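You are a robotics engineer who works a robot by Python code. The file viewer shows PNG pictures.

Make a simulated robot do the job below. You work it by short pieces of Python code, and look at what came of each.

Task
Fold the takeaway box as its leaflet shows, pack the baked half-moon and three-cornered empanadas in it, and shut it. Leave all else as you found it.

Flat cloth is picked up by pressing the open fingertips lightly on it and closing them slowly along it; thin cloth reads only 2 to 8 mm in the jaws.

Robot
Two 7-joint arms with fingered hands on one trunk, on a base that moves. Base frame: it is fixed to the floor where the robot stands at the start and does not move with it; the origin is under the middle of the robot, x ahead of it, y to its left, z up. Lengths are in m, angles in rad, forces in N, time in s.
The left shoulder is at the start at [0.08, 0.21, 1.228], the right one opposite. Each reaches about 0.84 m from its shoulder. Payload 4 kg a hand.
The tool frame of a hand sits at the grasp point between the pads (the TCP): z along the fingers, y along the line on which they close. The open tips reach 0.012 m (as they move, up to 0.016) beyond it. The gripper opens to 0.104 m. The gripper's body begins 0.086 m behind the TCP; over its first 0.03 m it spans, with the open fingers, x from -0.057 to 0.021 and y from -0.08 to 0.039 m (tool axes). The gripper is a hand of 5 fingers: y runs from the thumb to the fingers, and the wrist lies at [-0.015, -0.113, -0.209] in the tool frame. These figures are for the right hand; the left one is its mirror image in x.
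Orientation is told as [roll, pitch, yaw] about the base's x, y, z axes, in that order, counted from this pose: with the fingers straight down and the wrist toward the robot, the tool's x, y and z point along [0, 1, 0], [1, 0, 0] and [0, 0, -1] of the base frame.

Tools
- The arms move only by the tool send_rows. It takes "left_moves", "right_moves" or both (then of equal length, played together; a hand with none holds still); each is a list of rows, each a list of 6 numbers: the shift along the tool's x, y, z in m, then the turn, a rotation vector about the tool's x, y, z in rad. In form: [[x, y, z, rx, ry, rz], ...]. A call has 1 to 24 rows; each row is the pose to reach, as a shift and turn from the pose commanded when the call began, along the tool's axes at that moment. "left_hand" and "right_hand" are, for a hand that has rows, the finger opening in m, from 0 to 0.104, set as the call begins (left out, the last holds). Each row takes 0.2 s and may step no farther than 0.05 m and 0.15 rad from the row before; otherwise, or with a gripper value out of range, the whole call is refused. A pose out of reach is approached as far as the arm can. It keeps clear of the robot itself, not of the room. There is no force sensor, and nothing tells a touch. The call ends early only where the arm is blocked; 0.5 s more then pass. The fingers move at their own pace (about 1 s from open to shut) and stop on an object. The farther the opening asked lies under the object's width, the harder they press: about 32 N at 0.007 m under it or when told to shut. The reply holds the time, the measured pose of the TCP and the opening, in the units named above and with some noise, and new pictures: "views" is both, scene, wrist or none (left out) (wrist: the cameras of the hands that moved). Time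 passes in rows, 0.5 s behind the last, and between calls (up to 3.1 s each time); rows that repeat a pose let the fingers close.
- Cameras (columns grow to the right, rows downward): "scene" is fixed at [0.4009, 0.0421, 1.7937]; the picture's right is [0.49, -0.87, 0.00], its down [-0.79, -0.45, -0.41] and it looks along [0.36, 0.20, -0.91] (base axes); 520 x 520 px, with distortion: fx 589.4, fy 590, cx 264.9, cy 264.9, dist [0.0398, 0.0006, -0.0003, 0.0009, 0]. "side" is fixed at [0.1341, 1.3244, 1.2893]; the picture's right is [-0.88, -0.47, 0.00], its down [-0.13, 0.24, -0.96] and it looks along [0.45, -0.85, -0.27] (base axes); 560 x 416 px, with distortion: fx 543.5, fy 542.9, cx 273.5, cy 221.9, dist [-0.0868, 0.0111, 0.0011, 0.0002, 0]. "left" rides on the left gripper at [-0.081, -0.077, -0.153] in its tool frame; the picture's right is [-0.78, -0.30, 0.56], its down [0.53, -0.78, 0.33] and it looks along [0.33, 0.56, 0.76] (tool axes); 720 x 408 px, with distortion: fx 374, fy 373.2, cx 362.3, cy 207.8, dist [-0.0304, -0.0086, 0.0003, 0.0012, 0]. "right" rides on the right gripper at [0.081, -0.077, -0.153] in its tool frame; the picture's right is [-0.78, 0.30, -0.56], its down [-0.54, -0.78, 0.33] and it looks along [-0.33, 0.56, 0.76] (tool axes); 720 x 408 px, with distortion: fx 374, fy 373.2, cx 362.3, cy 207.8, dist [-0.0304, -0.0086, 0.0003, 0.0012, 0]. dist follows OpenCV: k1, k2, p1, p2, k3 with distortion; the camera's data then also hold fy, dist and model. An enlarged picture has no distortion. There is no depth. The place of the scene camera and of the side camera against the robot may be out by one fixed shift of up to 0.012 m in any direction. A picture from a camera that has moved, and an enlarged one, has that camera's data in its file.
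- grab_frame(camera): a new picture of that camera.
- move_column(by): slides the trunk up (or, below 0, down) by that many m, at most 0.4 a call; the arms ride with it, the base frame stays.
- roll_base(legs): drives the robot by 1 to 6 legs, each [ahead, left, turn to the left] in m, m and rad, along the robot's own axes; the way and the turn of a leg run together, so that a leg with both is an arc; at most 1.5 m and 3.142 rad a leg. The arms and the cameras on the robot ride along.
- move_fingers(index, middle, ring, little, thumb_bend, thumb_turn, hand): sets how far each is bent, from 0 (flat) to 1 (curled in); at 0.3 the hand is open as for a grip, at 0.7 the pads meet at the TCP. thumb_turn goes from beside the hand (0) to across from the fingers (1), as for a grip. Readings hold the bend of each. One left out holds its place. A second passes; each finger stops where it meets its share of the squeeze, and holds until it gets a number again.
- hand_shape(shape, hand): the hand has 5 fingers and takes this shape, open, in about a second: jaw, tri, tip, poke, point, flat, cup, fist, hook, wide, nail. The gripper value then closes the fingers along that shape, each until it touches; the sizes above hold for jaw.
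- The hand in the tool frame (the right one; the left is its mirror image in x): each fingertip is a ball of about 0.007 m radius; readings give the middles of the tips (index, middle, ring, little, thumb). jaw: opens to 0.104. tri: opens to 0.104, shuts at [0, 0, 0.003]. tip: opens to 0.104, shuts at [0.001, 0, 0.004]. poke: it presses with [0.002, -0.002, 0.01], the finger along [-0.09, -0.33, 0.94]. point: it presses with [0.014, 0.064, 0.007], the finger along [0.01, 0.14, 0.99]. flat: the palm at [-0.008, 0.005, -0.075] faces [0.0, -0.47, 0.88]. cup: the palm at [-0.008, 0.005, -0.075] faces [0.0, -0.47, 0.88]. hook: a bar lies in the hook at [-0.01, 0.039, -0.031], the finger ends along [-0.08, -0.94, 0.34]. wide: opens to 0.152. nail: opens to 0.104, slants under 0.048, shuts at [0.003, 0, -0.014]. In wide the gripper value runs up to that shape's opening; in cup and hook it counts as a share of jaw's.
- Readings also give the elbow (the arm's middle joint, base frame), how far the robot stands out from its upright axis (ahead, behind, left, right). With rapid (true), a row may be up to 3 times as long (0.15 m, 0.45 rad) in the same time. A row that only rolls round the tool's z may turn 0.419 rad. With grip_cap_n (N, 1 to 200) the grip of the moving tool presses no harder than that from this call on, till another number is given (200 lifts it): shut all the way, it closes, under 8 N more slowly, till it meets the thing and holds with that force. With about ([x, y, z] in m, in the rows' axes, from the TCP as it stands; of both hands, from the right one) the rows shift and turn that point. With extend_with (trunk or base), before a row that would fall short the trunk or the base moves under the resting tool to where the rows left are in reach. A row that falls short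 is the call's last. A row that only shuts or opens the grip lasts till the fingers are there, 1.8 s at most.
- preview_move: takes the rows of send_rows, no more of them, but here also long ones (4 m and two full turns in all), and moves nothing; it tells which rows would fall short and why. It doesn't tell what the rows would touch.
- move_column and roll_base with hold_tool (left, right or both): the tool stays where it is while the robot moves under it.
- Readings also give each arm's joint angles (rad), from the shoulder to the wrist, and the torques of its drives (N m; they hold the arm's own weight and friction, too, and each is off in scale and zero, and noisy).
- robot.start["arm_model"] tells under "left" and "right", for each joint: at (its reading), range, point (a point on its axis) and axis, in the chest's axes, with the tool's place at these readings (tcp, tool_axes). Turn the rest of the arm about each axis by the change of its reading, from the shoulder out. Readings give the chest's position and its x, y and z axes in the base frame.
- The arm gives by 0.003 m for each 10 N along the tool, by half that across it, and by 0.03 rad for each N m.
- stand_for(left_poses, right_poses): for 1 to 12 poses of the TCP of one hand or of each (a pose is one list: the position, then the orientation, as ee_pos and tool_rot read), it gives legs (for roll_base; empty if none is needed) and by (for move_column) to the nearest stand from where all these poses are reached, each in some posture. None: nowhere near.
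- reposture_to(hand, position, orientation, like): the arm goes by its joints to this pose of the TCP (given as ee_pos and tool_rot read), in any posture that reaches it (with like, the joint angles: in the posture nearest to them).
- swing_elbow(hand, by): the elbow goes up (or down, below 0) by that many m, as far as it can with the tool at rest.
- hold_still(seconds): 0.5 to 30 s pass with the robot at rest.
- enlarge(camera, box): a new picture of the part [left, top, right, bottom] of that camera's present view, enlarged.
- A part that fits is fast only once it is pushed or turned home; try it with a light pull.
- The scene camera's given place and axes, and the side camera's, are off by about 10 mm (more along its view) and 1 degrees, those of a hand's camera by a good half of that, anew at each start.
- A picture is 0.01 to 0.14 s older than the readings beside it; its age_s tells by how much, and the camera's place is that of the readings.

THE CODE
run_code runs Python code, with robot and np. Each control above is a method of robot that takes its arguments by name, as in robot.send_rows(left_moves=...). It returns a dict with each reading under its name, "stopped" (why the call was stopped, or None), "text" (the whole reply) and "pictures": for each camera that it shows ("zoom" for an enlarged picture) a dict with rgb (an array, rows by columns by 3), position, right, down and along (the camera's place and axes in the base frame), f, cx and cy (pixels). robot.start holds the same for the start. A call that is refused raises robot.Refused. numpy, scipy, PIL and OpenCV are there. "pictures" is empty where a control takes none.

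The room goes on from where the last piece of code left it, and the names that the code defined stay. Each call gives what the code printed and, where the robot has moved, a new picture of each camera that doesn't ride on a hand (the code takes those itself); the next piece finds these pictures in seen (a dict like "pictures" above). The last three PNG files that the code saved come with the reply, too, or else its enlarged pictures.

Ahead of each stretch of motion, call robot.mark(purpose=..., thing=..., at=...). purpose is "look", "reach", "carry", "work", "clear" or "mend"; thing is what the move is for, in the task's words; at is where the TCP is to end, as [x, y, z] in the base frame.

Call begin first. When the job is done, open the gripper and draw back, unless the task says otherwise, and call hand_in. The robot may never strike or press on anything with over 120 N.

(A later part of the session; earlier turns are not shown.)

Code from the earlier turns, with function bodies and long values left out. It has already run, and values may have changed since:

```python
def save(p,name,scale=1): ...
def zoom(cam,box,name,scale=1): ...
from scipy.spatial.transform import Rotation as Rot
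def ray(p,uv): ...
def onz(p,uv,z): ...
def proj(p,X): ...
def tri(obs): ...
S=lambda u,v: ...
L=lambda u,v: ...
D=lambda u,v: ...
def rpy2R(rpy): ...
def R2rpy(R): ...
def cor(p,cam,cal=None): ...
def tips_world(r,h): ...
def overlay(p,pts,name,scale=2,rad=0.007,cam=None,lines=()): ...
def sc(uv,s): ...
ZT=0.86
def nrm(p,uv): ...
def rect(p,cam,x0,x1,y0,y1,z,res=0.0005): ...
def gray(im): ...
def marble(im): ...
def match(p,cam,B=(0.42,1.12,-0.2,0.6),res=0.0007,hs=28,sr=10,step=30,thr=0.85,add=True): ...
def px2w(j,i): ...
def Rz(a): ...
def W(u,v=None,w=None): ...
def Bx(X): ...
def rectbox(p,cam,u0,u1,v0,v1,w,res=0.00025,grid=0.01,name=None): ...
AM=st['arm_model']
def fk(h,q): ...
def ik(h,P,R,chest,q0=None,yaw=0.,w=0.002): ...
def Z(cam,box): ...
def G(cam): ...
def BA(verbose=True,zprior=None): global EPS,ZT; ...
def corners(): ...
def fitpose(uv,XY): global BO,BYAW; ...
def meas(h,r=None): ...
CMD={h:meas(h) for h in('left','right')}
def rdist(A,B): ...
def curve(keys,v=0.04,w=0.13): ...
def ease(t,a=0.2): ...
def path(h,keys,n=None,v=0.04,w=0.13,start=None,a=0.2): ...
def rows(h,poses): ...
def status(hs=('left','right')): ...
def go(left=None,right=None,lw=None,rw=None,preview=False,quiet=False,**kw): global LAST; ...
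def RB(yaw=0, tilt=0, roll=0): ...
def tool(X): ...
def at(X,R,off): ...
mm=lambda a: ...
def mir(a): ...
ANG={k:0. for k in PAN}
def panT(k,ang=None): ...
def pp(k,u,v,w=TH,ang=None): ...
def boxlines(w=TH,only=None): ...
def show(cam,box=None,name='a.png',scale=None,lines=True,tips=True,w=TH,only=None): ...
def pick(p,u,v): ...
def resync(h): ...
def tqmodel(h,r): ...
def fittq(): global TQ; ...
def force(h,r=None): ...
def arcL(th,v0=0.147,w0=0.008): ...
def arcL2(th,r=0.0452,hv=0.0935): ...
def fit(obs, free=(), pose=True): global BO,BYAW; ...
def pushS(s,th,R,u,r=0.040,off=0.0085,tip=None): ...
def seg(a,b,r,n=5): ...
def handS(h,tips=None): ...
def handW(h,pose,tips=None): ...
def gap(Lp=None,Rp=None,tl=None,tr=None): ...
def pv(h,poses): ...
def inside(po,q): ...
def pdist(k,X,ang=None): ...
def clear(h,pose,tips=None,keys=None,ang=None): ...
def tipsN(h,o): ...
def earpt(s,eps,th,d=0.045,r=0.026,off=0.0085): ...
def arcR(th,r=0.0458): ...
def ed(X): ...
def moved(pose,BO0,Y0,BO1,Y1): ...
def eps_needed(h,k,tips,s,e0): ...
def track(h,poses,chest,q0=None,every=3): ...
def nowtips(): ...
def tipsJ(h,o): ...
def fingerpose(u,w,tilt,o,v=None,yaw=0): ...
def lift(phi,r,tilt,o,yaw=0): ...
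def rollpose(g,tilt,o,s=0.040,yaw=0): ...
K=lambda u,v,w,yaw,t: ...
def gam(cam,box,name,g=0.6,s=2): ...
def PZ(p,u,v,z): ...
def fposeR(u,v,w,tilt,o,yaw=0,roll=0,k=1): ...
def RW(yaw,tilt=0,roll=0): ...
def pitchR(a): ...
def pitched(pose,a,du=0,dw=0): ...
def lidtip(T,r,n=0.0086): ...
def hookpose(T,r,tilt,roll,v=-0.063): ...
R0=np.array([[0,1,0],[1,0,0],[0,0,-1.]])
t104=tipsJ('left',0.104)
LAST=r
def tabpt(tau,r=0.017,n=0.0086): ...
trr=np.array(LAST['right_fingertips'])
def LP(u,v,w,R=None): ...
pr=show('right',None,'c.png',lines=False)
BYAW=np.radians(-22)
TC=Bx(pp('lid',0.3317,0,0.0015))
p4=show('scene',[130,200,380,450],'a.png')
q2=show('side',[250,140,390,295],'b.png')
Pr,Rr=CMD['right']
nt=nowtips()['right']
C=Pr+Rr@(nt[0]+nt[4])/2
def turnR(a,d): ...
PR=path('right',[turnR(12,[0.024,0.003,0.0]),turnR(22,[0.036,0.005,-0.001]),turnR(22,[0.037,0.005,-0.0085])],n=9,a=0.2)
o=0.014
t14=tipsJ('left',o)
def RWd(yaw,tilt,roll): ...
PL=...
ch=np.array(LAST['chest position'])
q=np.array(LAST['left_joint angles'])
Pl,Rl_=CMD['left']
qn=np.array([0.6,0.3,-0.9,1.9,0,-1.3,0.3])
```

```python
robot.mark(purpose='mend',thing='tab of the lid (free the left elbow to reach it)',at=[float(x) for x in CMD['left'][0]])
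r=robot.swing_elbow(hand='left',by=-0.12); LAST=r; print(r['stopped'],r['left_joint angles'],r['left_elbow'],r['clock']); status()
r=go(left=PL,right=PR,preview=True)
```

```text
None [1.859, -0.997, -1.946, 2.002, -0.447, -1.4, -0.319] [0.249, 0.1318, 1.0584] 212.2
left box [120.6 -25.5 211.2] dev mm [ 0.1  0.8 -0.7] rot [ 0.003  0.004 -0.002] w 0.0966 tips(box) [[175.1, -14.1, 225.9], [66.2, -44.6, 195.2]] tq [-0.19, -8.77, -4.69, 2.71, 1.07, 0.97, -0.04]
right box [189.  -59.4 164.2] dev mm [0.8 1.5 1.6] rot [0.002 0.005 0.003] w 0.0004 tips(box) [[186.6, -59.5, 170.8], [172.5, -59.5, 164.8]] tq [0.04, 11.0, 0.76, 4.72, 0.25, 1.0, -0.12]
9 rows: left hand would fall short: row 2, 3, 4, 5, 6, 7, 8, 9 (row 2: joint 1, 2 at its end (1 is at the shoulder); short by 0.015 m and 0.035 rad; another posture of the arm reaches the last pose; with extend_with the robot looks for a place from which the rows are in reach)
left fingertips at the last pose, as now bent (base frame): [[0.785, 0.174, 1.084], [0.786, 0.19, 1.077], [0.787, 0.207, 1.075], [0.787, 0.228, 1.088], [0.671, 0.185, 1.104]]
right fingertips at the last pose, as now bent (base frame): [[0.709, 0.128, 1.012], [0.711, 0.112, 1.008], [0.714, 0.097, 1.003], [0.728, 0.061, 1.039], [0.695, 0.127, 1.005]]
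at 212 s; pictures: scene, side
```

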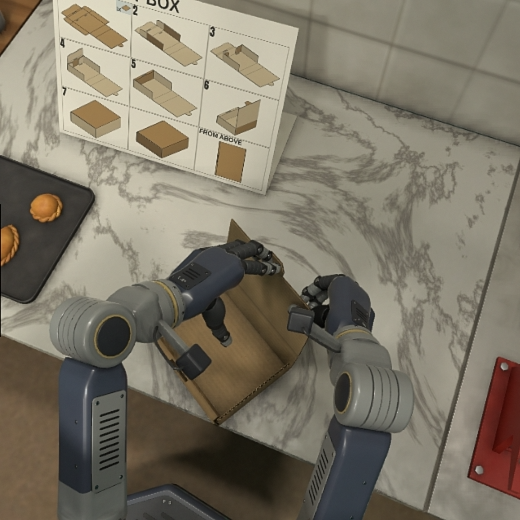

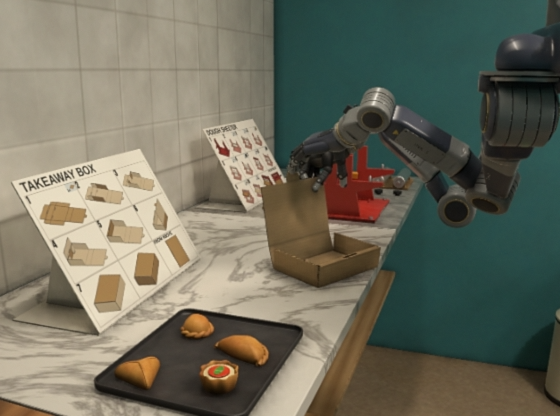

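```python
print(r['text'][:200])
def jpath(q0,q1,n=11):
    out=[]
    for s in np.linspace(0,1,n):
        p,Rm_,pts=fk('left',q0+s*(q1-q0)); out.append((Rz(0.007)@p+ch,Rz(0.007)@Rm_))
    return out
q0=np.array(LAST['left_joint angles'])
for tgt in [at([0.690,0.200,ZT+0.25],RWd(-2,6,-20),t104[1]),at([0.66,0.25,ZT+0.28],RWd(-2,6,-20),t104[1])]:
    q1,e,_=ik('left',*tgt,ch,np.array([0.23,0.68,-0.76,1.99,0.24,-1.51,0.79]),yaw=0.007); print(np.round(q1,2),e)
    JP=jpath(q0,q1)
    for p in JP: print(np.round(p[0],3),np.round(np.degrees(Rot.from_matrix(p[1]@R0.T).as_euler('xyz'))),clear('left',p,t104,['tab','lid']))
    print(gap(JP,None,t104,trr))
```

```text
left hand would fall short: row 2, 3, 4, 5, 6, 7, 8, 9 (row 2: joint 1, 2 at its end (1 is at the shoulder); short by 0.015 m and 0.035 rad; another posture of the arm reaches the last pose; with exte
[ 0.19  0.91 -0.61  1.87  0.47 -1.74  0.8 ] 1.5387483590305363e-05
[0.62  0.179 1.064] [-20. -15.  -2.] {'tab': 15.5, 'lid': 31.5}
[0.568 0.151 0.979] [-20.  -4.  -7.] {'tab': 63.4, 'lid': 25.6}
[0.518 0.154 0.909] [-19.   5.  -9.] {'tab': 132.1, 'lid': 55.1}
[0.483 0.181 0.858] [-16.  12.  -9.] {'tab': 183.8, 'lid': 103.9}
[0.469 0.22  0.829] [-12.  17.  -7.] {'tab': 217.0, 'lid': 137.7}
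[0.479 0.26  0.822] [-8. 18. -4.] {'tab': 216.6, 'lid': 142.6}
[0.508 0.288 0.839] [-5. 16. -1.] {'tab': 195.7, 'lid': 124.4}
[0.549 0.298 0.878] [-5. 11.  1.] {'tab': 161.8, 'lid': 82.0}
[0.59  0.283 0.936] [-7.  6.  1.] {'tab': 108.8, 'lid': 42.4}
[0.621 0.247 1.012] [-13.  -0.   0.] {'tab': 44.9, 'lid': 19.4}
[0.63  0.193 1.101] [-20.  -6.  -2.] {'tab': 35.5, 'lid': 56.9}
[ 58.  21.  95. 147. 186. 187. 173. 157. 109.  66.  77.]
[ 0.3   0.95 -0.52  2.    0.6  -1.89  0.77] 1.934342054443742e-05
[0.62  0.179 1.064] [-20. -15.  -2.] {'tab': 15.5, 'lid': 31.5}
[0.567 0.158 0.979] [-20.  -4.  -6.] {'tab': 62.9, 'lid': 28.7}
[0.518 0.167 0.911] [-20.   6.  -8.] {'tab': 133.1, 'lid': 60.5}
[0.483 0.199 0.865] [-17.  13.  -7.] {'tab': 184.1, 'lid': 108.2}
[0.469 0.241 0.841] [-14.  17.  -5.] {'tab': 217.0, 'lid': 142.1}
[0.477 0.283 0.842] [-10.  18.  -1.] {'tab': 218.4, 'lid': 150.0}
[0.502 0.314 0.864] [-8. 16.  1.] {'tab': 206.2, 'lid': 134.4}
[0.538 0.327 0.908] [-7. 12.  3.] {'tab': 177.7, 'lid': 101.3}
[0.573 0.317 0.97 ] [-9.  7.  3.] {'tab': 138.2, 'lid': 78.7}
[0.597 0.287 1.046] [-14.   0.   1.] {'tab': 89.9, 'lid': 63.8}
[0.6   0.243 1.131] [-20.  -6.  -2.] {'tab': 91.5, 'lid': 102.0}
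[ 58.  26.  99. 153. 192. 197. 190. 165. 134. 118. 126.]
at 212 s; pictures: none, as the robot has not moved
```

```python
lo,hi=np.array(AM['left']['range']).T; print(np.round(lo,2),np.round(hi,2))
def solve(P,R,q,n=30):
    Pc=Rz(-0.007)@(np.array(P)-ch); Rc=Rz(-0.007)@R; q=q.copy()
    def f(q):
        p,r,_=fk('left',q); return np.r_[p-Pc,0.2*Rot.from_matrix(r@Rc.T).as_rotvec()]
    for _ in range(n):
        e=f(q); J=np.array([(f(q+1e-6*np.eye(7)[i])-e)/1e-6 for i in range(7)]).T
        d=-np.linalg.pinv(J)@e; q+=d*min(1,0.3/np.abs(d).max())
        if np.abs(e).max()<1e-6: break
    return q,np.linalg.svd(J)[2][-1]
def trace(P,R,q,sg=1,n=40,st=0.1):
    q,nv=solve(P,R,q); out=[]; el=lambda q:fk('left',q)[2][3]@Rz(0.007).T+ch
    if (el(q+0.01*nv)-el(q))[1]*sg<0: nv=-nv
    for i in range(n):
        out.append(np.r_[q,el(q)]); q2,n2=solve(P,R,q+st*nv); nv=n2 if n2@nv>0 else -n2; q=q2
    return np.array(out)
T_=trace(*CMD['left'],q0)
print(np.round(T_[::3],2))
```

```text
[-1.87 -1.15 -2.57  0.03 -2.86 -2.01 -3.  ] [1.87 2.16 2.57 2.57 2.86 2.01 3.  ]
[[ 1.86 -1.   -1.94  1.99 -0.44 -1.39 -0.32  0.25  0.13  1.06]
 [ 1.95 -0.85 -2.1   1.99 -0.36 -1.45 -0.16  0.26  0.17  1.02]
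 [ 2.07 -0.73 -2.28  1.99 -0.27 -1.5  -0.02  0.27  0.2   1.  ]
 [ 2.22 -0.64 -2.48  1.99 -0.2  -1.53  0.1   0.29  0.24  0.98]
 [ 2.38 -0.58 -2.69  1.99 -0.13 -1.55  0.21  0.3   0.27  0.97]
 [ 2.55 -0.55 -2.9   1.99 -0.07 -1.56  0.31  0.31  0.29  0.96]
 [ 2.73 -0.54 -3.11  1.99 -0.01 -1.56  0.4   0.32  0.32  0.96]
 [ 2.91 -0.54 -3.33  1.99  0.05 -1.56  0.49  0.33  0.35  0.96]
 [ 3.09 -0.57 -3.54  1.99  0.11 -1.55  0.59  0.34  0.38  0.97]
 [ 3.25 -0.62 -3.75  1.99  0.18 -1.53  0.7   0.35  0.41  0.98]
 [ 3.41 -0.7  -3.95  1.99  0.25 -1.51  0.82  0.37  0.44  0.99]
 [ 3.53 -0.81 -4.13  1.99  0.33 -1.47  0.95  0.38  0.47  1.01]
 [ 3.63 -0.95 -4.3   1.99  0.42 -1.41  1.1   0.4   0.51  1.05]
 [ 3.7  -1.12 -4.44  1.99  0.5  -1.33  1.26  0.41  0.53  1.09]]
at 212 s; pictures: none, as the robot has not moved
```

```python
HM=np.array([0.546,0.645,0.861])
RH=RWd(79.3,0,0)
keys=[(np.array([0.600,0.235,1.075]),RWd(2,12,-16)),(np.array([0.565,0.38,1.05]),RWd(25,5,-6)),(np.array([0.548,0.56,0.995]),RWd(62,0,0)),(HM+[0,-0.004,0.085],RH)]
PL=path('left',keys,v=0.036,w=0.12,a=0.18)
PR=[CMD['right']]+path('right',[turnR(12,[0.022,0.003,0.0]),turnR(22,[0.033,0.005,-0.001]),turnR(22,[0.034,0.005,-0.0075])],n=10,a=0.2)
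print(gap(PL,PR,t104,trr))
for p in PL[:6]: print(clear('left',p,t104,['tab','lid']))
r=go(left=PL,right=PR,preview=True)
```

```text
[ 59.  74.  99. 123. 140. 155. 171. 190. 210. 229. 251. 277. 307. 340. 366. 383. 395. 398.]
{'tab': 15.2, 'lid': 30.8}
{'tab': 26.5, 'lid': 39.8}
{'tab': 45.2, 'lid': 55.2}
{'tab': 73.5, 'lid': 70.5}
{'tab': 105.2, 'lid': 86.3}
{'tab': 141.4, 'lid': 106.1}
18 rows: left hand would fall short: row 4, 5, 6, 7, 8, 9, 10, 11, 12, 13, 14, 15, 16, 17, 18 (row 4: joint 1, 2 at its end (1 is at the shoulder); short by 0.023 m and 0.052 rad; another posture of the arm reaches the last pose; with extend_with the robot looks for a place from which the rows are in reach)
left fingertips at the last pose, as now bent (base frame): [[0.562, 0.697, 0.944], [0.546, 0.702, 0.943], [0.53, 0.707, 0.947], [0.514, 0.706, 0.966], [0.535, 0.584, 0.946]]
right fingertips at the last pose, as now bent (base frame): [[0.706, 0.128, 1.012], [0.708, 0.112, 1.009], [0.711, 0.097, 1.003], [0.725, 0.061, 1.04], [0.692, 0.127, 1.006]]
at 214 s; pictures: scene, side
```

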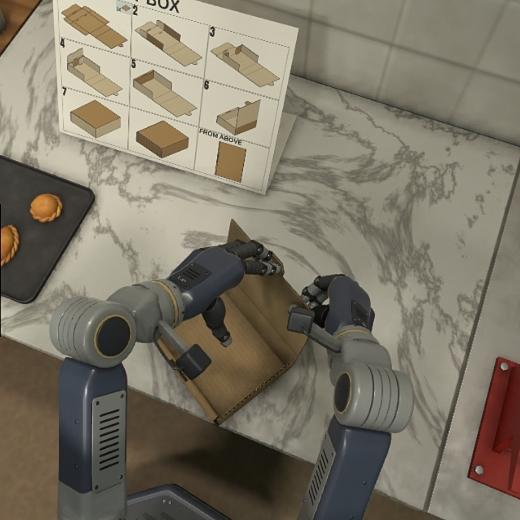

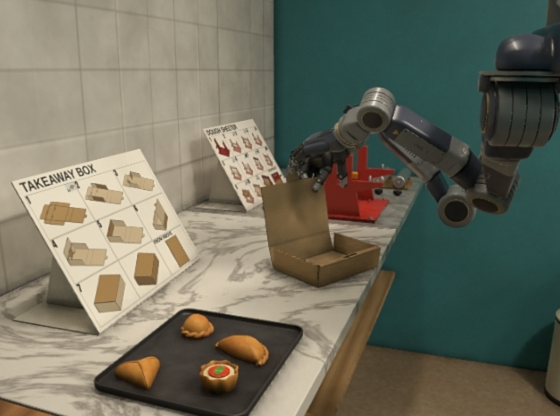

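```python
print(np.round(fk('left',q0)[2]+ch,3))
def mk(keys): return path('left',keys,v=0.036,w=0.12,a=0.18)
C1=[(np.array([0.590,0.225,1.045]),RWd(0,18,-14)),(np.array([0.565,0.32,1.00]),RWd(8,20,-5)),(np.array([0.555,0.44,0.98]),RWd(28,14,0)),(np.array([0.548,0.57,0.965]),RWd(60,5,0)),(HM+[0,-0.004,0.085],RH)]
C2=[(np.array([0.580,0.22,1.035]),RWd(0,18,-14)),(np.array([0.545,0.31,0.985]),RWd(8,20,-5)),(np.array([0.535,0.43,0.97]),RWd(28,14,0)),(np.array([0.54,0.57,0.962]),RWd(60,5,0)),(HM+[0,-0.004,0.085],RH)]
for Cc in (C1,C2):
    PL=mk(Cc); q=q0.copy()
    for p in PL:
        q,e,_=ik('left',*p,ch,q,yaw=0.007); print(np.round(q,2),round(e*1e3,1),clear('left',p,t104,['sL','lid','front']))
    r=robot.preview_move(left_moves=rows('left',PL)); print(r['text'].split('\n')[0])
```

```text
[[0.195 0.375 1.299]
 [0.196 0.375 1.229]
 [0.217 0.303 1.18 ]
 [0.249 0.132 1.06 ]
 [0.309 0.185 1.116]
 [0.465 0.267 1.219]
 [0.518 0.246 1.18 ]]
[ 1.84 -1.01 -1.91  2.   -0.45 -1.38 -0.35] 0.0 {'sL': 178.2, 'lid': 29.1, 'front': 149.8}
[ 1.81 -0.98 -1.89  2.06 -0.45 -1.37 -0.36] 0.0 {'sL': 172.2, 'lid': 34.2, 'front': 141.2}
[ 1.76 -0.92 -1.86  2.13 -0.44 -1.36 -0.37] 0.0 {'sL': 163.1, 'lid': 46.1, 'front': 128.1}
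[ 1.71 -0.85 -1.8   2.2  -0.42 -1.33 -0.38] 0.0 {'sL': 147.5, 'lid': 61.6, 'front': 112.2}
[ 1.63 -0.76 -1.69  2.26 -0.4  -1.26 -0.36] 0.0 {'sL': 120.0, 'lid': 78.2, 'front': 94.1}
[ 1.56 -0.7  -1.57  2.29 -0.38 -1.19 -0.35] 0.0 {'sL': 95.7, 'lid': 93.3, 'front': 79.7}
[ 1.57 -0.67 -1.51  2.3  -0.38 -1.19 -0.35] 0.0 {'sL': 82.5, 'lid': 109.7, 'front': 75.5}
[ 1.65 -0.67 -1.51  2.3  -0.42 -1.2  -0.34] 0.0 {'sL': 81.4, 'lid': 135.6, 'front': 77.8}
[ 1.76 -0.69 -1.54  2.28 -0.5  -1.21 -0.32] 0.0 {'sL': 89.6, 'lid': 168.2, 'front': 85.8}
[ 1.84 -0.66 -1.57  2.25 -0.56 -1.22 -0.25] 2.0 {'sL': 103.3, 'lid': 202.1, 'front': 99.7}
[ 1.84 -0.56 -1.57  2.24 -0.6  -1.21 -0.08] 10.5 {'sL': 118.6, 'lid': 219.8, 'front': 115.3}
[ 1.84 -0.44 -1.57  2.22 -0.62 -1.23  0.09] 20.8 {'sL': 134.7, 'lid': 213.4, 'front': 131.8}
[ 1.84 -0.31 -1.57  2.2  -0.61 -1.27  0.27] 32.4 {'sL': 151.1, 'lid': 209.8, 'front': 148.5}
[ 1.84 -0.13 -1.57  2.19 -0.54 -1.33  0.46] 43.9 {'sL': 167.9, 'lid': 211.9, 'front': 165.6}
[ 1.12  0.57 -1.02  1.99 -0.11 -1.84  0.9 ] 0.1 {'sL': 185.3, 'lid': 220.3, 'front': 183.3}
[ 1.11  0.6  -0.97  1.92 -0.1  -1.86  0.95] 0.0 {'sL': 203.5, 'lid': 234.0, 'front': 201.7}
[ 1.1   0.63 -0.92  1.84 -0.1  -1.88  1.  ] 0.0 {'sL': 221.0, 'lid': 251.5, 'front': 219.4}
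[ 1.09  0.65 -0.89  1.78 -0.09 -1.88  1.04] 0.0 {'sL': 234.0, 'lid': 267.0, 'front': 232.6}
[ 1.08  0.66 -0.87  1.74 -0.09 -1.88  1.07] 0.0 {'sL': 242.0, 'lid': 277.3, 'front': 240.7}
[ 1.08  0.67 -0.86  1.72 -0.09 -1.88  1.07] 0.0 {'sL': 244.7, 'lid': 280.9, 'front': 243.4}
left hand would fall short: row 11, 12, 13, 14, 15, 16, 17, 18, 19, 20 (row 11: joint 1 at its end (1 is at the shoulder); short by 0.028 m and 0.105 rad; another posture of the arm reaches the last pose; with extend_with the robot looks for a place from which the rows are in reach)
[ 1.84 -1.   -1.92  2.01 -0.45 -1.38 -0.34] 0.0 {'sL': 177.9, 'lid': 28.4, 'front': 149.0}
[ 1.8  -0.96 -1.89  2.06 -0.44 -1.37 -0.34] 0.0 {'sL': 170.9, 'lid': 32.7, 'front': 138.2}
[ 1.72 -0.89 -1.84  2.14 -0.43 -1.35 -0.34] 0.0 {'sL': 160.0, 'lid': 45.0, 'front': 121.8}
[ 1.63 -0.81 -1.76  2.22 -0.41 -1.3  -0.33] 0.0 {'sL': 143.3, 'lid': 64.3, 'front': 102.8}
[ 1.49 -0.72 -1.61  2.28 -0.39 -1.21 -0.3 ] 0.0 {'sL': 123.0, 'lid': 83.8, 'front': 83.4}
[ 1.35 -0.68 -1.42  2.31 -0.38 -1.11 -0.29] 0.0 {'sL': 100.5, 'lid': 101.4, 'front': 70.4}
[ 1.34 -0.67 -1.33  2.33 -0.38 -1.09 -0.28] 0.0 {'sL': 87.2, 'lid': 116.9, 'front': 69.9}
[ 1.41 -0.66 -1.33  2.34 -0.42 -1.12 -0.27] 0.0 {'sL': 84.3, 'lid': 137.7, 'front': 76.7}
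[ 1.53 -0.66 -1.37  2.33 -0.49 -1.15 -0.25] 0.0 {'sL': 90.7, 'lid': 167.1, 'front': 85.3}
[ 1.66 -0.67 -1.42  2.31 -0.56 -1.17 -0.23] 0.0 {'sL': 102.3, 'lid': 199.6, 'front': 97.3}
[ 1.8  -0.68 -1.47  2.27 -0.61 -1.18 -0.21] 0.0 {'sL': 116.2, 'lid': 230.9, 'front': 111.8}
[ 1.84 -0.45 -1.57  2.24 -0.61 -1.29  0.06] 8.6 {'sL': 132.2, 'lid': 223.3, 'front': 128.4}
[ 1.84 -0.3  -1.57  2.22 -0.6  -1.32  0.25] 22.4 {'sL': 149.3, 'lid': 217.2, 'front': 146.0}
[ 1.84 -0.12 -1.57  2.2  -0.53 -1.37  0.45] 36.0 {'sL': 167.2, 'lid': 217.3, 'front': 164.4}
[ 1.16  0.53 -1.05  2.02 -0.13 -1.84  0.89] 0.1 {'sL': 185.6, 'lid': 224.2, 'front': 183.2}
[ 1.14  0.58 -0.99  1.94 -0.11 -1.86  0.94] 0.0 {'sL': 204.2, 'lid': 236.8, 'front': 202.2}
[ 1.12  0.62 -0.93  1.85 -0.1  -1.87  1.  ] 0.0 {'sL': 221.6, 'lid': 253.1, 'front': 219.9}
[ 1.1   0.65 -0.9   1.78 -0.09 -1.88  1.04] 0.0 {'sL': 234.3, 'lid': 267.7, 'front': 232.9}
[ 1.09  0.66 -0.88  1.74 -0.08 -1.88  1.07] 0.0 {'sL': 242.1, 'lid': 277.5, 'front': 240.7}
[ 1.09  0.67 -0.87  1.72 -0.08 -1.88  1.08] 0.0 {'sL': 244.7, 'lid': 280.9, 'front': 243.4}
left hand would fall short: row 12, 13, 14, 15, 16, 17, 18, 19, 20 (row 12: joint 1 at its end (1 is at the shoulder); short by 0.016 m and 0.07 rad; another posture of the arm reaches the last pose; with extend_with the robot looks for a place from which the rows are in reach)
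at 218 s; pictures: scene, side
```

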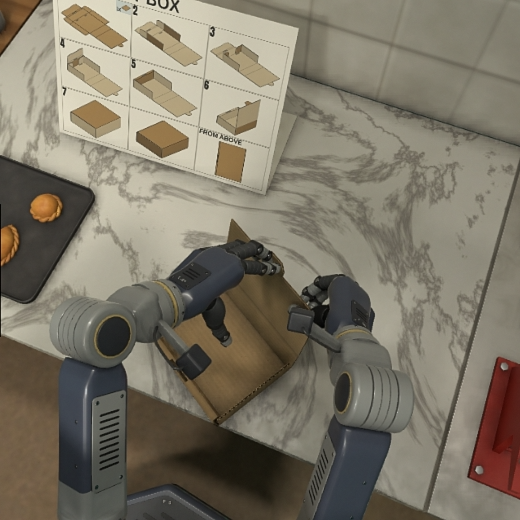

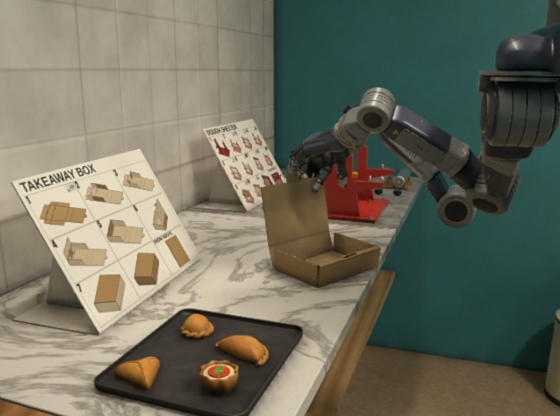

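```python
pre=(HM+[0,-0.004,0.10],RH)
qn,e,_=ik('left',*pre,ch,np.array([0.95,0.5,-0.65,1.7,-0.3,-1.7,1.0]),yaw=0.007); print(np.round(qn,2),e)
for mid in [(np.array([0.565,0.29,1.01]),RWd(4,20,-8)),(np.array([0.555,0.33,1.01]),RWd(8,20,-5)),(np.array([0.55,0.38,1.01]),RWd(16,18,-3))]:
    PL=path('left',[(np.array([0.590,0.225,1.045]),RWd(0,18,-14)),mid],v=0.034,w=0.12,a=0.2); q=q0.copy()
    for p in PL: q,e,_=ik('left',*p,ch,q,yaw=0.007)
    print('mid',np.round(q,2),e,len(PL),robot.preview_move(left_moves=rows('left',PL))['text'].split('\n')[0])
    for p in jpath(q,qn,9):
        X,rr=handW('left',p,t104); print('  ',np.round(p[0],3),np.round(np.degrees(Rot.from_matrix(p[1]@R0.T).as_euler('xyz'))),'low',round((X[:,2]-rr).min()-ZT,3),clear('left',p,t104,['sL','lid','front']))
```

```text
[ 0.91  0.62 -0.61  1.73 -0.22 -1.91  0.93] 7.643733728000113e-06
mid [ 1.57 -0.66 -1.59  2.3  -0.32 -1.25 -0.33] 5.5176257566518894e-06 6 every row is in reach
   [0.565 0.29  1.01 ] [ -8. -20.   4.] low 0.13 {'sL': 102.3, 'lid': 93.3, 'front': 82.7}
   [0.543 0.308 0.944] [-6. -9.  6.] low 0.075 {'sL': 41.0, 'lid': 101.0, 'front': 51.4}
   [0.521 0.346 0.894] [-3.  0. 12.] low 0.032 {'sL': 16.5, 'lid': 130.6, 'front': 23.3}
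   [0.505 0.396 0.862] [ 1.  7. 21.] low -0.005 {'sL': 58.0, 'lid': 181.2, 'front': 55.3}
   [0.498 0.454 0.849] [ 5.  9. 32.] low -0.021 {'sL': 102.7, 'lid': 200.4, 'front': 99.3}
   [0.499 0.512 0.856] [ 9.  8. 44.] low -0.014 {'sL': 104.9, 'lid': 197.3, 'front': 103.5}
   [0.509 0.564 0.878] [ 9.  5. 56.] low 0.012 {'sL': 146.9, 'lid': 213.1, 'front': 147.0}
   [0.525 0.608 0.914] [ 6.  2. 68.] low 0.052 {'sL': 211.2, 'lid': 244.5, 'front': 212.1}
   [0.546 0.641 0.961] [-0. -0. 79.] low 0.1 {'sL': 247.7, 'lid': 284.8, 'front': 246.4}
mid [ 1.58 -0.63 -1.55  2.35 -0.35 -1.26 -0.34] 2.9722054012258263e-06 7 every row is in reach
   [0.555 0.33  1.01 ] [ -5. -20.   8.] low 0.13 {'sL': 97.1, 'lid': 119.1, 'front': 89.9}
   [0.537 0.344 0.949] [ -4. -10.  10.] low 0.08 {'sL': 54.4, 'lid': 125.0, 'front': 64.1}
   [0.518 0.375 0.903] [-1. -1. 15.] low 0.042 {'sL': 45.2, 'lid': 153.7, 'front': 47.2}
   [0.504 0.419 0.873] [ 2.  5. 23.] low 0.007 {'sL': 82.1, 'lid': 199.6, 'front': 79.8}
   [0.497 0.47  0.86 ] [ 6.  7. 34.] low -0.008 {'sL': 110.7, 'lid': 207.0, 'front': 108.2}
   [0.498 0.523 0.865] [ 9.  7. 45.] low -0.003 {'sL': 115.4, 'lid': 204.3, 'front': 114.1}
   [0.508 0.571 0.885] [ 9.  4. 56.] low 0.02 {'sL': 154.9, 'lid': 218.9, 'front': 154.9}
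   [0.525 0.611 0.918] [ 6.  2. 68.] low 0.056 {'sL': 215.1, 'lid': 247.5, 'front': 216.0}
   [0.546 0.641 0.961] [-0. -0. 79.] low 0.1 {'sL': 247.7, 'lid': 284.8, 'front': 246.4}
mid [ 1.73 -0.67 -1.59  2.36 -0.44 -1.29 -0.35] 1.204836492028694e-06 9 every row is in reach
   [0.55 0.38 1.01] [ -3. -18.  16.] low 0.132 {'sL': 105.0, 'lid': 158.3, 'front': 101.4}
   [0.53  0.384 0.95 ] [-2. -8. 17.] low 0.082 {'sL': 78.8, 'lid': 159.7, 'front': 81.1}
   [0.509 0.406 0.903] [ 1.  0. 22.] low 0.042 {'sL': 78.4, 'lid': 186.6, 'front': 77.9}
   [0.492 0.443 0.872] [ 4.  6. 29.] low 0.006 {'sL': 106.0, 'lid': 220.2, 'front': 103.3}
   [0.483 0.489 0.859] [ 8.  8. 38.] low -0.01 {'sL': 110.5, 'lid': 212.6, 'front': 107.7}
   [0.485 0.537 0.863] [10.  7. 48.] low -0.005 {'sL': 119.2, 'lid': 213.6, 'front': 117.7}
   [0.497 0.581 0.884] [10.  4. 59.] low 0.018 {'sL': 158.9, 'lid': 228.3, 'front': 158.7}
   [0.518 0.617 0.917] [ 6.  1. 69.] low 0.055 {'sL': 217.2, 'lid': 253.4, 'front': 218.0}
   [0.546 0.641 0.961] [-0. -0. 79.] low 0.1 {'sL': 247.7, 'lid': 284.8, 'front': 246.4}
at 221 s; pictures: scene, side
```

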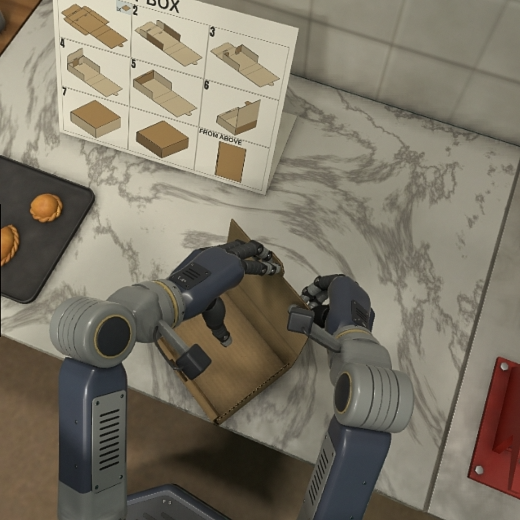

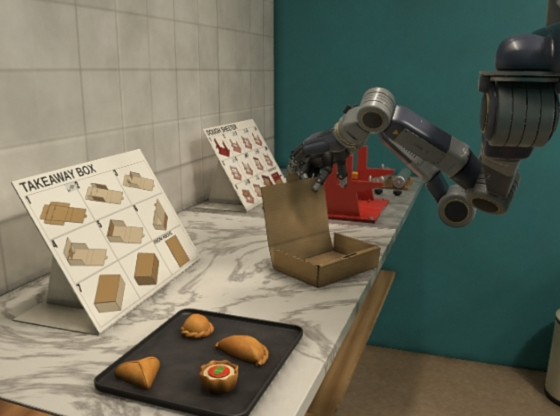

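```python
mid=(np.array([0.555,0.33,1.025]),RWd(8,20,-5))
PL=path('left',[(np.array([0.590,0.225,1.05]),RWd(0,18,-14)),mid],n=10,a=0.2)
r=go(left=PL,right=PR,preview=True)
if 'fall short' not in r['text']:
    robot.mark(purpose='mend',thing='takeaway box (turn it square and set it back from the edge)',at=[float(x) for x in PR[-1][0]])
    r=go(left=PL,right=PR)
    print(force('right'),LAST['left_joint angles'],LAST['left_elbow'])
    p4=show('scene',[130,200,380,450],'a.png',lines=False)
    q2=show('side',[250,140,390,295],'b.png',lines=False)
    pr=show('right',None,'c.png',lines=False)
```

```text
11 rows: every row is in reach
left fingertips at the last pose, as now bent (base frame): [[0.609, 0.333, 1.043], [0.61, 0.35, 1.041], [0.607, 0.367, 1.044], [0.596, 0.382, 1.059], [0.5, 0.324, 1.004]]
right fingertips at the last pose, as now bent (base frame): [[0.706, 0.128, 1.012], [0.708, 0.112, 1.009], [0.711, 0.097, 1.003], [0.725, 0.061, 1.04], [0.692, 0.127, 1.006]]
left box [  1.4  93.2 176.8] dev mm [0.4 0.4 1.5] rot [0.002 0.    0.002] w 0.0966 tips(box) [[51.9, 114.0, 194.8], [-47.3, 65.6, 155.6]] tq [0.16, -4.55, -2.96, 3.42, 0.82, 1.11, -0.05]
right box [219.5 -39.  156.3] dev mm [1.6 0.7 1.2] rot [ 0.003 -0.002 -0.005] w 0.0006 tips(box) [[217.2, -40.0, 162.9], [203.1, -44.0, 157.9]] tq [0.06, 12.28, 0.69, 3.82, 0.29, 0.13, -0.26]
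[0.8 0.8 3.1] [1.663, -0.677, -1.651, 2.375, -0.405, -1.321, -0.365] [0.195, 0.1901, 0.9936]
at 228 s; pictures: scene, side, a.png, b.png, c.png
```

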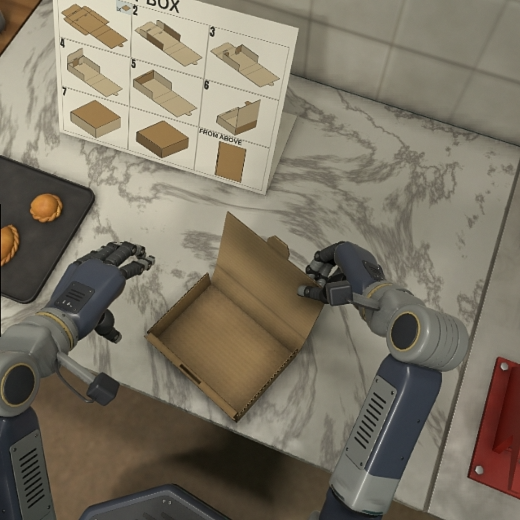

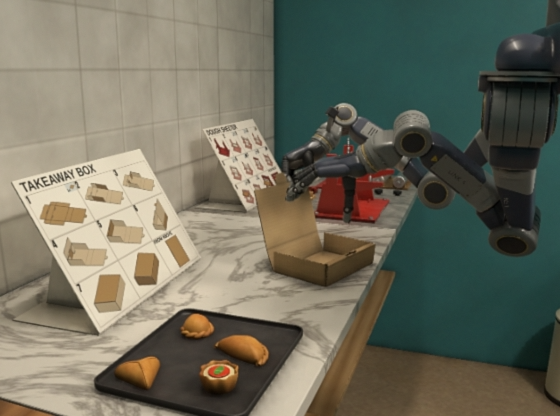

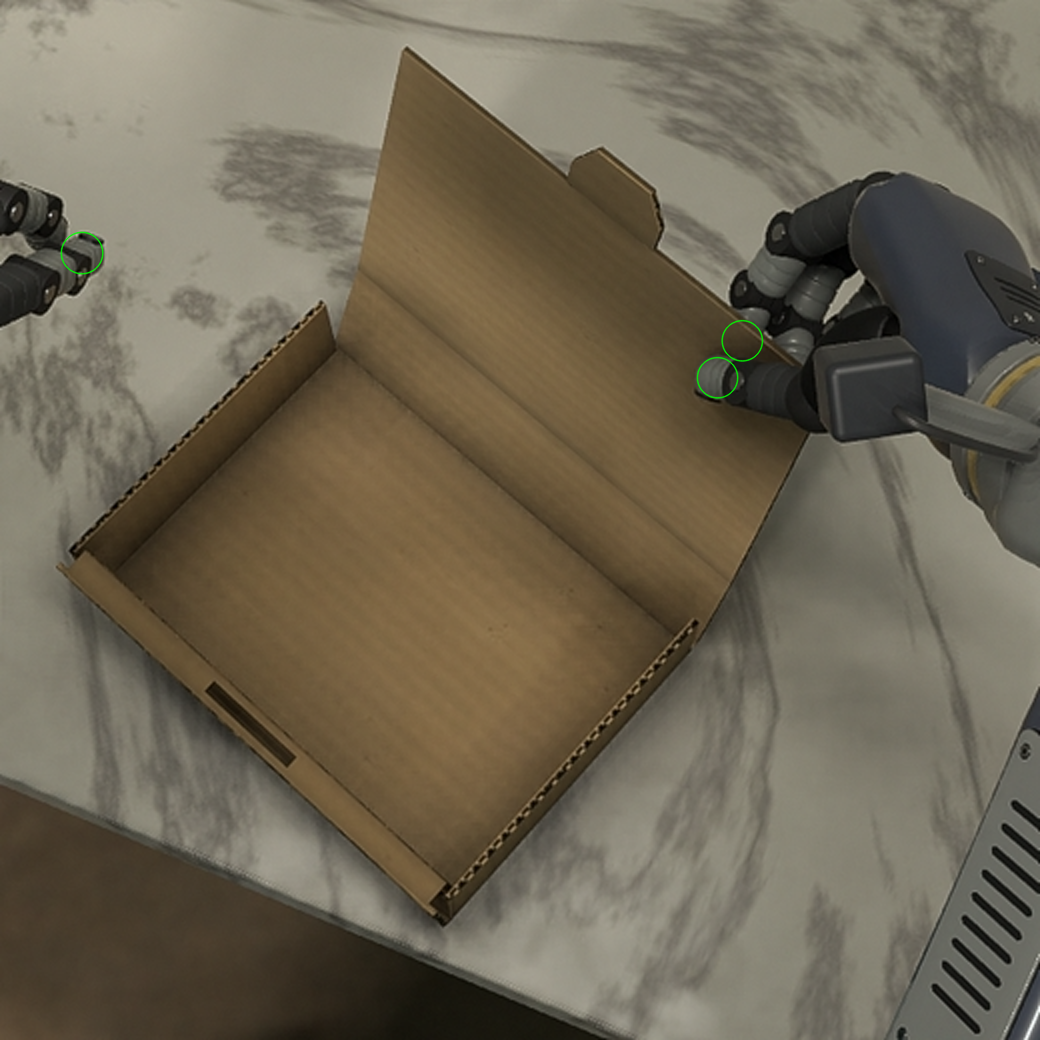

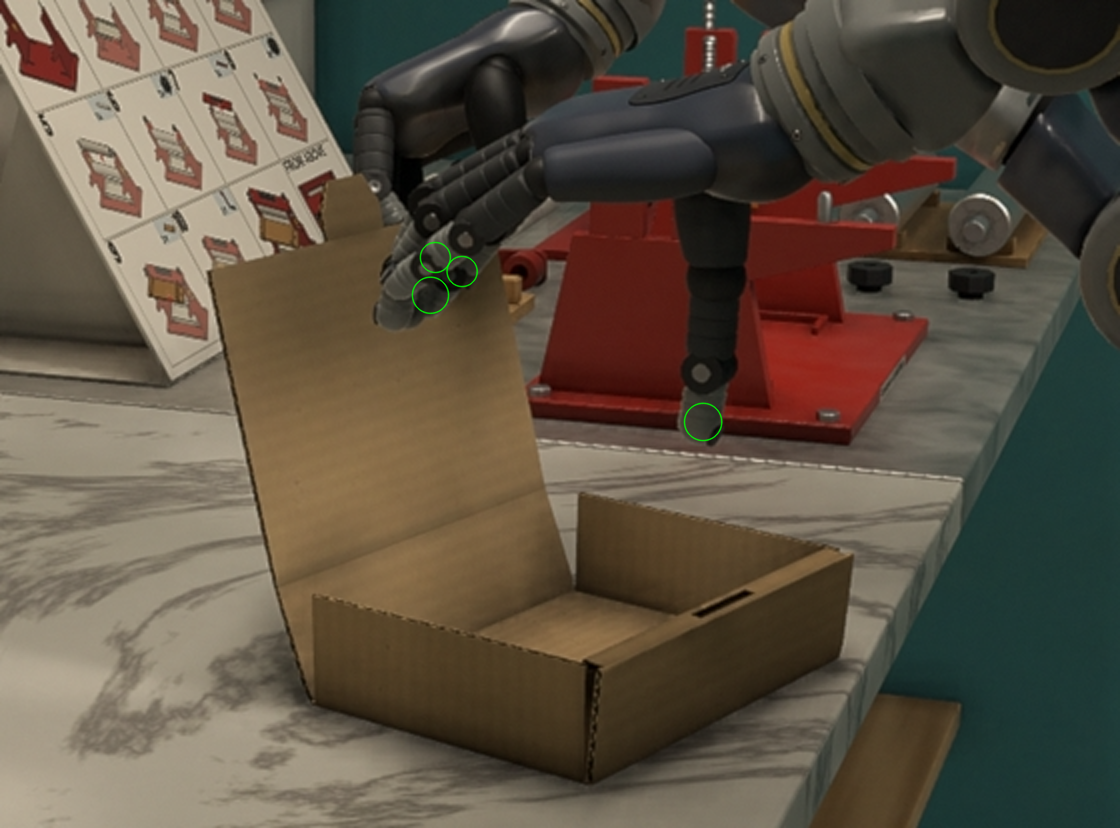

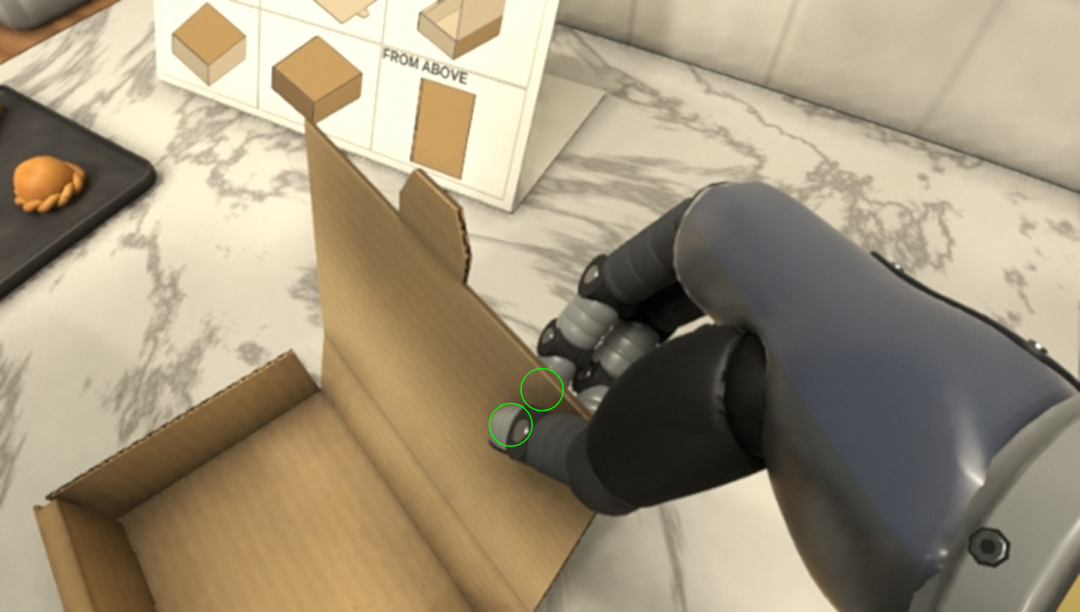

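```python
BYAW=np.radians(-12); ANG.update(back=62,lid=10)
fit([(p4,{'lidL':(403,51),'sLb':(324,302),'bL':(337,348),'sRb':(693,620),'sRf':(446,897),'sLf':(77,554),'frontL':(57,567,0),'tabL':(599,152),'tabR':(651,190),'backL':(359,270)}),(q2,{'lidL':(211,272),'sLb':(312,597,0),'sLf':(583,662,0),'frontR':(854,555,0),'sRb':(580,493),'bR':(575,590)})],free=('back','lid','sL','sR','front'))
print('edge',[round(float(ed(W(u,v,0)))*1e3) for u,v in [(0,-.0975),(0,.0975)]])
def R2rpy(R): return [float(x) for x in Rot.from_matrix(R@R0.T).as_euler('xyz')]
RH=RWd(79.3,0,0)
pre=(HM+[0,-0.012,0.135],RWd(74,4,0))
qn,e,_=ik('left',*pre,ch,np.array([0.95,0.5,-0.65,1.7,-0.3,-1.7,1.0]),yaw=0.007); print(np.round(qn,2),e)
robot.mark(purpose='reach',thing='half-moon empanada',at=[float(x) for x in pre[0]])
try:
    r=robot.reposture_to(hand='left',position=[float(x) for x in pre[0]],orientation=R2rpy(pre[1]),like=[float(x) for x in qn]); LAST=r; CMD['left']=pre
    print(r['stopped'],r['clock'],r['left_joint angles'],r['left_elbow']); status()
    pl=show('left',None,'a.png',lines=False)
except robot.Refused as ex: print('refused',ex)
```

```text
box [0.5236 0.2263 0.8497] -11.55 {'sL': np.float64(87.8), 'sR': np.float64(87.0), 'eL': 98, 'eR': 99, 'front': np.float64(85.2), 'strip': 90, 'inner': 90, 'back': np.float64(67.1), 'lid': np.float64(7.4)} res {'lidL': 0.1, 'sLb': 0.5, 'bL': 0.6, 'sRb': 0.6, 'sRf': 0.3, 'sLf': 1.9, 'frontL': 0.2, 'tabL': 0.8, 'tabR': 0.8, 'backL': 0.1, 'frontR': 0.2, 'bR': 0.9}
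edge [14, 79]
[ 0.92  0.65 -0.63  1.83 -0.23 -1.94  0.85] 8.871698195247235e-06
refused it found no way there; nothing moved
at 228 s; pictures: scene, side
```

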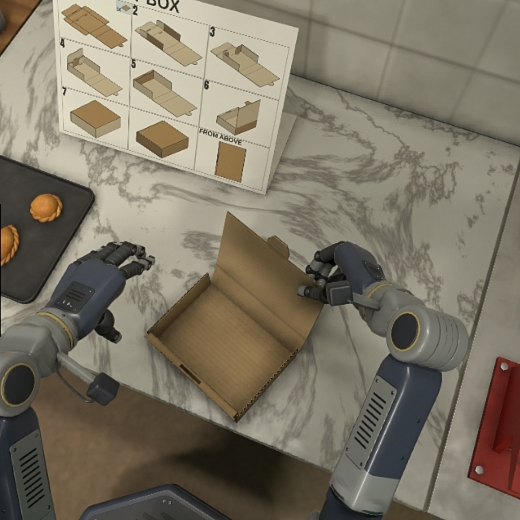

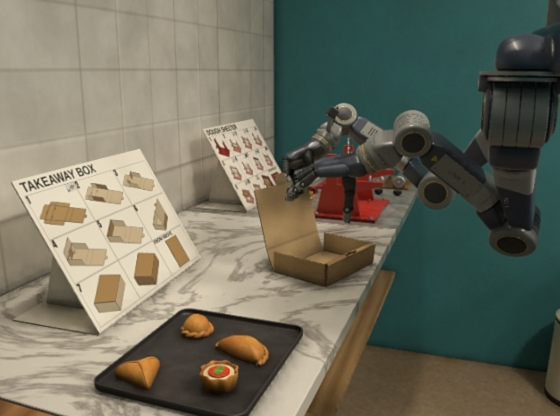

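```python
q0=np.array(LAST['left_joint angles'])
for q1 in ([1.55,0.2,-1.5,2.40,-0.2,-1.45,0.3],[1.45,0.3,-1.4,2.35,-0.1,-1.55,0.4],[1.35,0.35,-1.25,2.30,-0.1,-1.6,0.5]):
    q1=np.array(q1); print(q1)
    for p in jpath(q0,q1,7):
        X,rr=handW('left',p,t104); print('  ',np.round(p[0],3),np.round(np.degrees(Rot.from_matrix(p[1]@R0.T).as_euler('xyz'))),'low',round((X[:,2]-rr).min()-ZT,3),clear('left',p,t104,['sL','lid','front']))
```

```text
[ 1.55  0.2  -1.5   2.4  -0.2  -1.45  0.3 ]
   [0.553 0.331 1.028] [ -5. -20.   8.] low 0.148 {'sL': 107.3, 'lid': 129.1, 'front': 105.0}
   [0.548 0.35  1.015] [ -3. -19.  10.] low 0.136 {'sL': 100.9, 'lid': 138.6, 'front': 97.9}
   [0.543 0.371 1.007] [ -2. -19.  12.] low 0.128 {'sL': 101.1, 'lid': 151.9, 'front': 97.6}
   [0.539 0.393 1.002] [ -0. -19.  14.] low 0.124 {'sL': 108.0, 'lid': 168.7, 'front': 104.6}
   [0.537 0.416 1.003] [  2. -20.  16.] low 0.123 {'sL': 120.5, 'lid': 188.2, 'front': 117.3}
   [0.536 0.439 1.008] [  3. -21.  18.] low 0.127 {'sL': 137.0, 'lid': 209.5, 'front': 134.3}
   [0.536 0.462 1.017] [  5. -23.  20.] low 0.135 {'sL': 156.1, 'lid': 231.6, 'front': 153.9}
[ 1.45  0.3  -1.4   2.35 -0.1  -1.55  0.4 ]
   [0.553 0.331 1.028] [ -5. -20.   8.] low 0.148 {'sL': 107.3, 'lid': 129.1, 'front': 105.0}
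   [0.545 0.345 1.007] [ -4. -18.   9.] low 0.13 {'sL': 96.5, 'lid': 135.7, 'front': 93.0}
   [0.538 0.364 0.992] [ -3. -16.  11.] low 0.117 {'sL': 93.7, 'lid': 146.8, 'front': 89.5}
   [0.534 0.387 0.983] [ -1. -15.  13.] low 0.109 {'sL': 99.4, 'lid': 162.8, 'front': 95.0}
   [0.531 0.412 0.981] [  0. -14.  16.] low 0.107 {'sL': 112.0, 'lid': 183.1, 'front': 107.9}
   [0.531 0.439 0.985] [  2. -15.  19.] low 0.111 {'sL': 129.3, 'lid': 206.4, 'front': 126.0}
   [0.533 0.464 0.997] [  3. -16.  22.] low 0.121 {'sL': 149.9, 'lid': 231.2, 'front': 147.3}
[ 1.35  0.35 -1.25  2.3  -0.1  -1.6   0.5 ]
   [0.553 0.331 1.028] [ -5. -20.   8.] low 0.148 {'sL': 107.3, 'lid': 129.1, 'front': 105.0}
   [0.542 0.346 0.999] [ -4. -16.  10.] low 0.123 {'sL': 92.9, 'lid': 136.0, 'front': 88.9}
   [0.533 0.369 0.978] [ -3. -13.  13.] low 0.105 {'sL': 90.6, 'lid': 150.0, 'front': 85.7}
   [0.528 0.397 0.967] [ -2. -12.  16.] low 0.096 {'sL': 99.7, 'lid': 171.3, 'front': 94.8}
   [0.527 0.429 0.966] [ -0. -11.  21.] low 0.095 {'sL': 116.7, 'lid': 198.6, 'front': 112.6}
   [0.53  0.462 0.977] [  1. -13.  25.] low 0.104 {'sL': 138.7, 'lid': 229.4, 'front': 135.6}
   [0.538 0.493 0.998] [  0. -15.  30.] low 0.123 {'sL': 164.2, 'lid': 260.8, 'front': 162.1}
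at 228 s; pictures: none, as the robot has not moved
```

```python
q1=np.array([1.35,0.35,-1.25,2.30,-0.1,-1.6,0.5]); e_=jpath(q0,q1,2)[-1]
robot.mark(purpose='reach',thing='half-moon empanada',at=[float(x) for x in HM])
try:
    r=robot.reposture_to(hand='left',position=[float(x) for x in e_[0]],orientation=R2rpy(e_[1]),like=[float(x) for x in q1]); LAST=r; CMD['left']=e_
    print(r['stopped'],r['clock'],r['left_joint angles'],r['left_elbow']); status()
    pl0=show('left',None,'b.png',lines=False)
    PL=path('left',[(np.array([0.543,0.585,0.965]),RWd(60,6,0)),(HM+[0,0,0.072],RH)],v=0.032,w=0.125,a=0.2)
    rr_=go(left=PL,preview=True)
    if 'fall short' not in rr_['text'] and not r['stopped']:
        r=go(left=PL,lw=0.08); print(r['left_joint angles'],r['clock'])
        pl=show('left',None,'a.png',lines=False)
        e2=show('side',[130,230,330,400],'c.png',lines=False)
except robot.Refused as ex: print('refused',ex)
```

```text
refused it found no way there; nothing moved
at 228 s; pictures: scene, side
```

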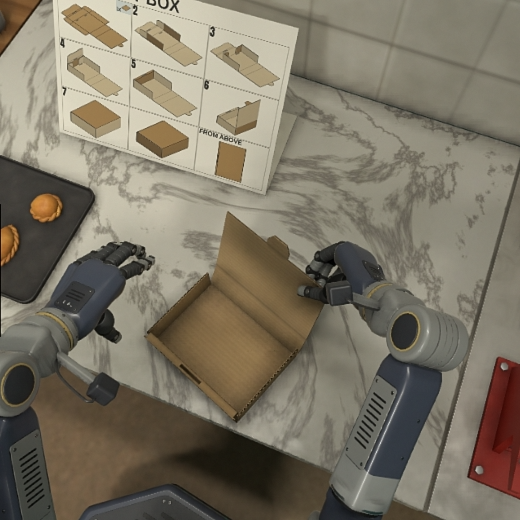

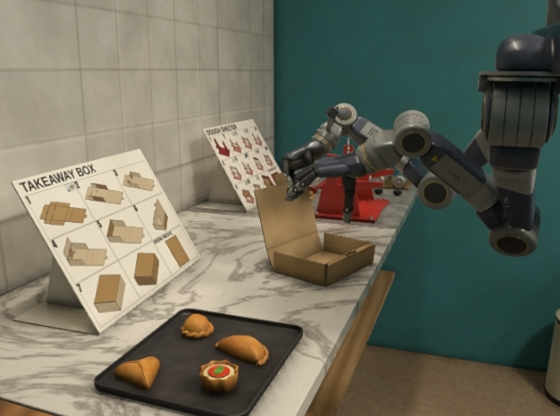

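```python
T_=trace(*CMD['left'],q0,n=24,st=0.15); print(np.round(T_[::2],2))
for nm,p in [('a',(np.array([0.545,0.33,1.0]),RWd(8,20,-5))),('b',(np.array([0.53,0.35,1.0]),RWd(12,20,-3))),('c',(np.array([0.53,0.35,1.02]),RWd(12,22,-3)))]:
    T_=trace(*p,q0,n=20,st=0.15); print(nm,robot.preview_move(left_moves=rows('left',[p]))['text'].split('\n')[0]); print(np.round(T_[::2],2))
```

```text
[[ 1.66 -0.67 -1.65  2.36 -0.39 -1.32 -0.37  0.19  0.19  0.99]
 [ 1.71 -0.49 -1.76  2.36 -0.36 -1.39 -0.19  0.2   0.24  0.96]
 [ 1.82 -0.34 -1.92  2.36 -0.32 -1.44 -0.04  0.2   0.28  0.94]
 [ 1.98 -0.24 -2.12  2.36 -0.28 -1.47  0.06  0.2   0.31  0.93]
 [ 2.17 -0.19 -2.34  2.36 -0.26 -1.49  0.13  0.21  0.33  0.93]
 [ 2.37 -0.16 -2.55  2.36 -0.25 -1.5   0.17  0.21  0.35  0.93]
 [ 2.57 -0.14 -2.77  2.36 -0.24 -1.51  0.21  0.21  0.36  0.93]
 [ 2.78 -0.13 -2.98  2.36 -0.23 -1.51  0.23  0.21  0.37  0.93]
 [ 2.99 -0.13 -3.2   2.36 -0.22 -1.52  0.26  0.21  0.37  0.93]
 [ 3.19 -0.14 -3.42  2.36 -0.21 -1.53  0.29  0.22  0.38  0.93]
 [ 3.4  -0.15 -3.63  2.36 -0.19 -1.53  0.32  0.22  0.39  0.93]
 [ 3.6  -0.17 -3.85  2.36 -0.18 -1.54  0.36  0.22  0.4   0.93]]
a every row is in reach
[[ 1.46 -0.59 -1.43  2.37 -0.32 -1.22 -0.3   0.16  0.21  0.98]
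 [ 1.4  -0.39 -1.46  2.37 -0.3  -1.28 -0.1   0.16  0.26  0.95]
 [ 1.33 -0.19 -1.48  2.37 -0.27 -1.34  0.1   0.16  0.32  0.93]
 [ 1.18 -0.06 -1.38  2.37 -0.24 -1.37  0.23  0.17  0.36  0.93]
 [ 0.97 -0.03 -1.18  2.37 -0.24 -1.38  0.27  0.17  0.37  0.93]
 [ 0.75 -0.02 -0.97  2.37 -0.24 -1.38  0.28  0.17  0.38  0.93]
 [ 0.54 -0.01 -0.76  2.37 -0.23 -1.38  0.28  0.17  0.38  0.93]
 [ 0.33 -0.01 -0.55  2.37 -0.23 -1.38  0.29  0.17  0.38  0.93]
 [ 0.12 -0.01 -0.34  2.37 -0.23 -1.38  0.29  0.17  0.38  0.93]
 [-0.1  -0.01 -0.13  2.37 -0.23 -1.38  0.29  0.17  0.38  0.93]]
b every row is in reach
[[ 1.36 -0.59 -1.35  2.41 -0.4  -1.19 -0.24  0.14  0.21  0.98]
 [ 1.27 -0.4  -1.34  2.41 -0.4  -1.26 -0.05  0.14  0.27  0.95]
 [ 1.13 -0.23 -1.27  2.41 -0.37 -1.33  0.12  0.15  0.32  0.94]
 [ 0.93 -0.14 -1.12  2.41 -0.36 -1.36  0.21  0.15  0.35  0.93]
 [ 0.71 -0.1  -0.92  2.41 -0.35 -1.38  0.26  0.15  0.36  0.93]
 [ 0.5  -0.08 -0.72  2.41 -0.34 -1.39  0.29  0.15  0.37  0.93]
 [ 0.28 -0.07 -0.51  2.41 -0.34 -1.4   0.3   0.16  0.37  0.93]
 [ 0.07 -0.06 -0.3   2.41 -0.34 -1.4   0.32  0.16  0.38  0.93]
 [-0.15 -0.06 -0.09  2.41 -0.33 -1.41  0.33  0.16  0.38  0.93]
 [-0.36 -0.06  0.12  2.41 -0.33 -1.41  0.34  0.16  0.39  0.93]]
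c every row is in reach
[[ 1.41 -0.61 -1.44  2.45 -0.44 -1.21 -0.26  0.15  0.21  0.98]
 [ 1.36 -0.41 -1.47  2.45 -0.42 -1.3  -0.07  0.15  0.26  0.95]
 [ 1.3  -0.21 -1.48  2.45 -0.39 -1.38  0.12  0.16  0.32  0.94]
 [ 1.16 -0.07 -1.39  2.45 -0.37 -1.43  0.26  0.17  0.36  0.93]
 [ 0.95 -0.03 -1.19  2.45 -0.36 -1.44  0.29  0.17  0.37  0.93]
 [ 0.73 -0.02 -0.98  2.45 -0.35 -1.45  0.3   0.17  0.38  0.93]
 [ 0.52 -0.02 -0.77  2.45 -0.35 -1.45  0.31  0.17  0.38  0.93]
 [ 0.31 -0.01 -0.56  2.45 -0.35 -1.45  0.31  0.17  0.38  0.93]
 [ 0.09 -0.01 -0.35  2.45 -0.35 -1.45  0.32  0.17  0.38  0.93]
 [-0.12 -0.01 -0.13  2.45 -0.35 -1.45  0.32  0.17  0.38  0.93]]
at 231 s; pictures: scene, side
```

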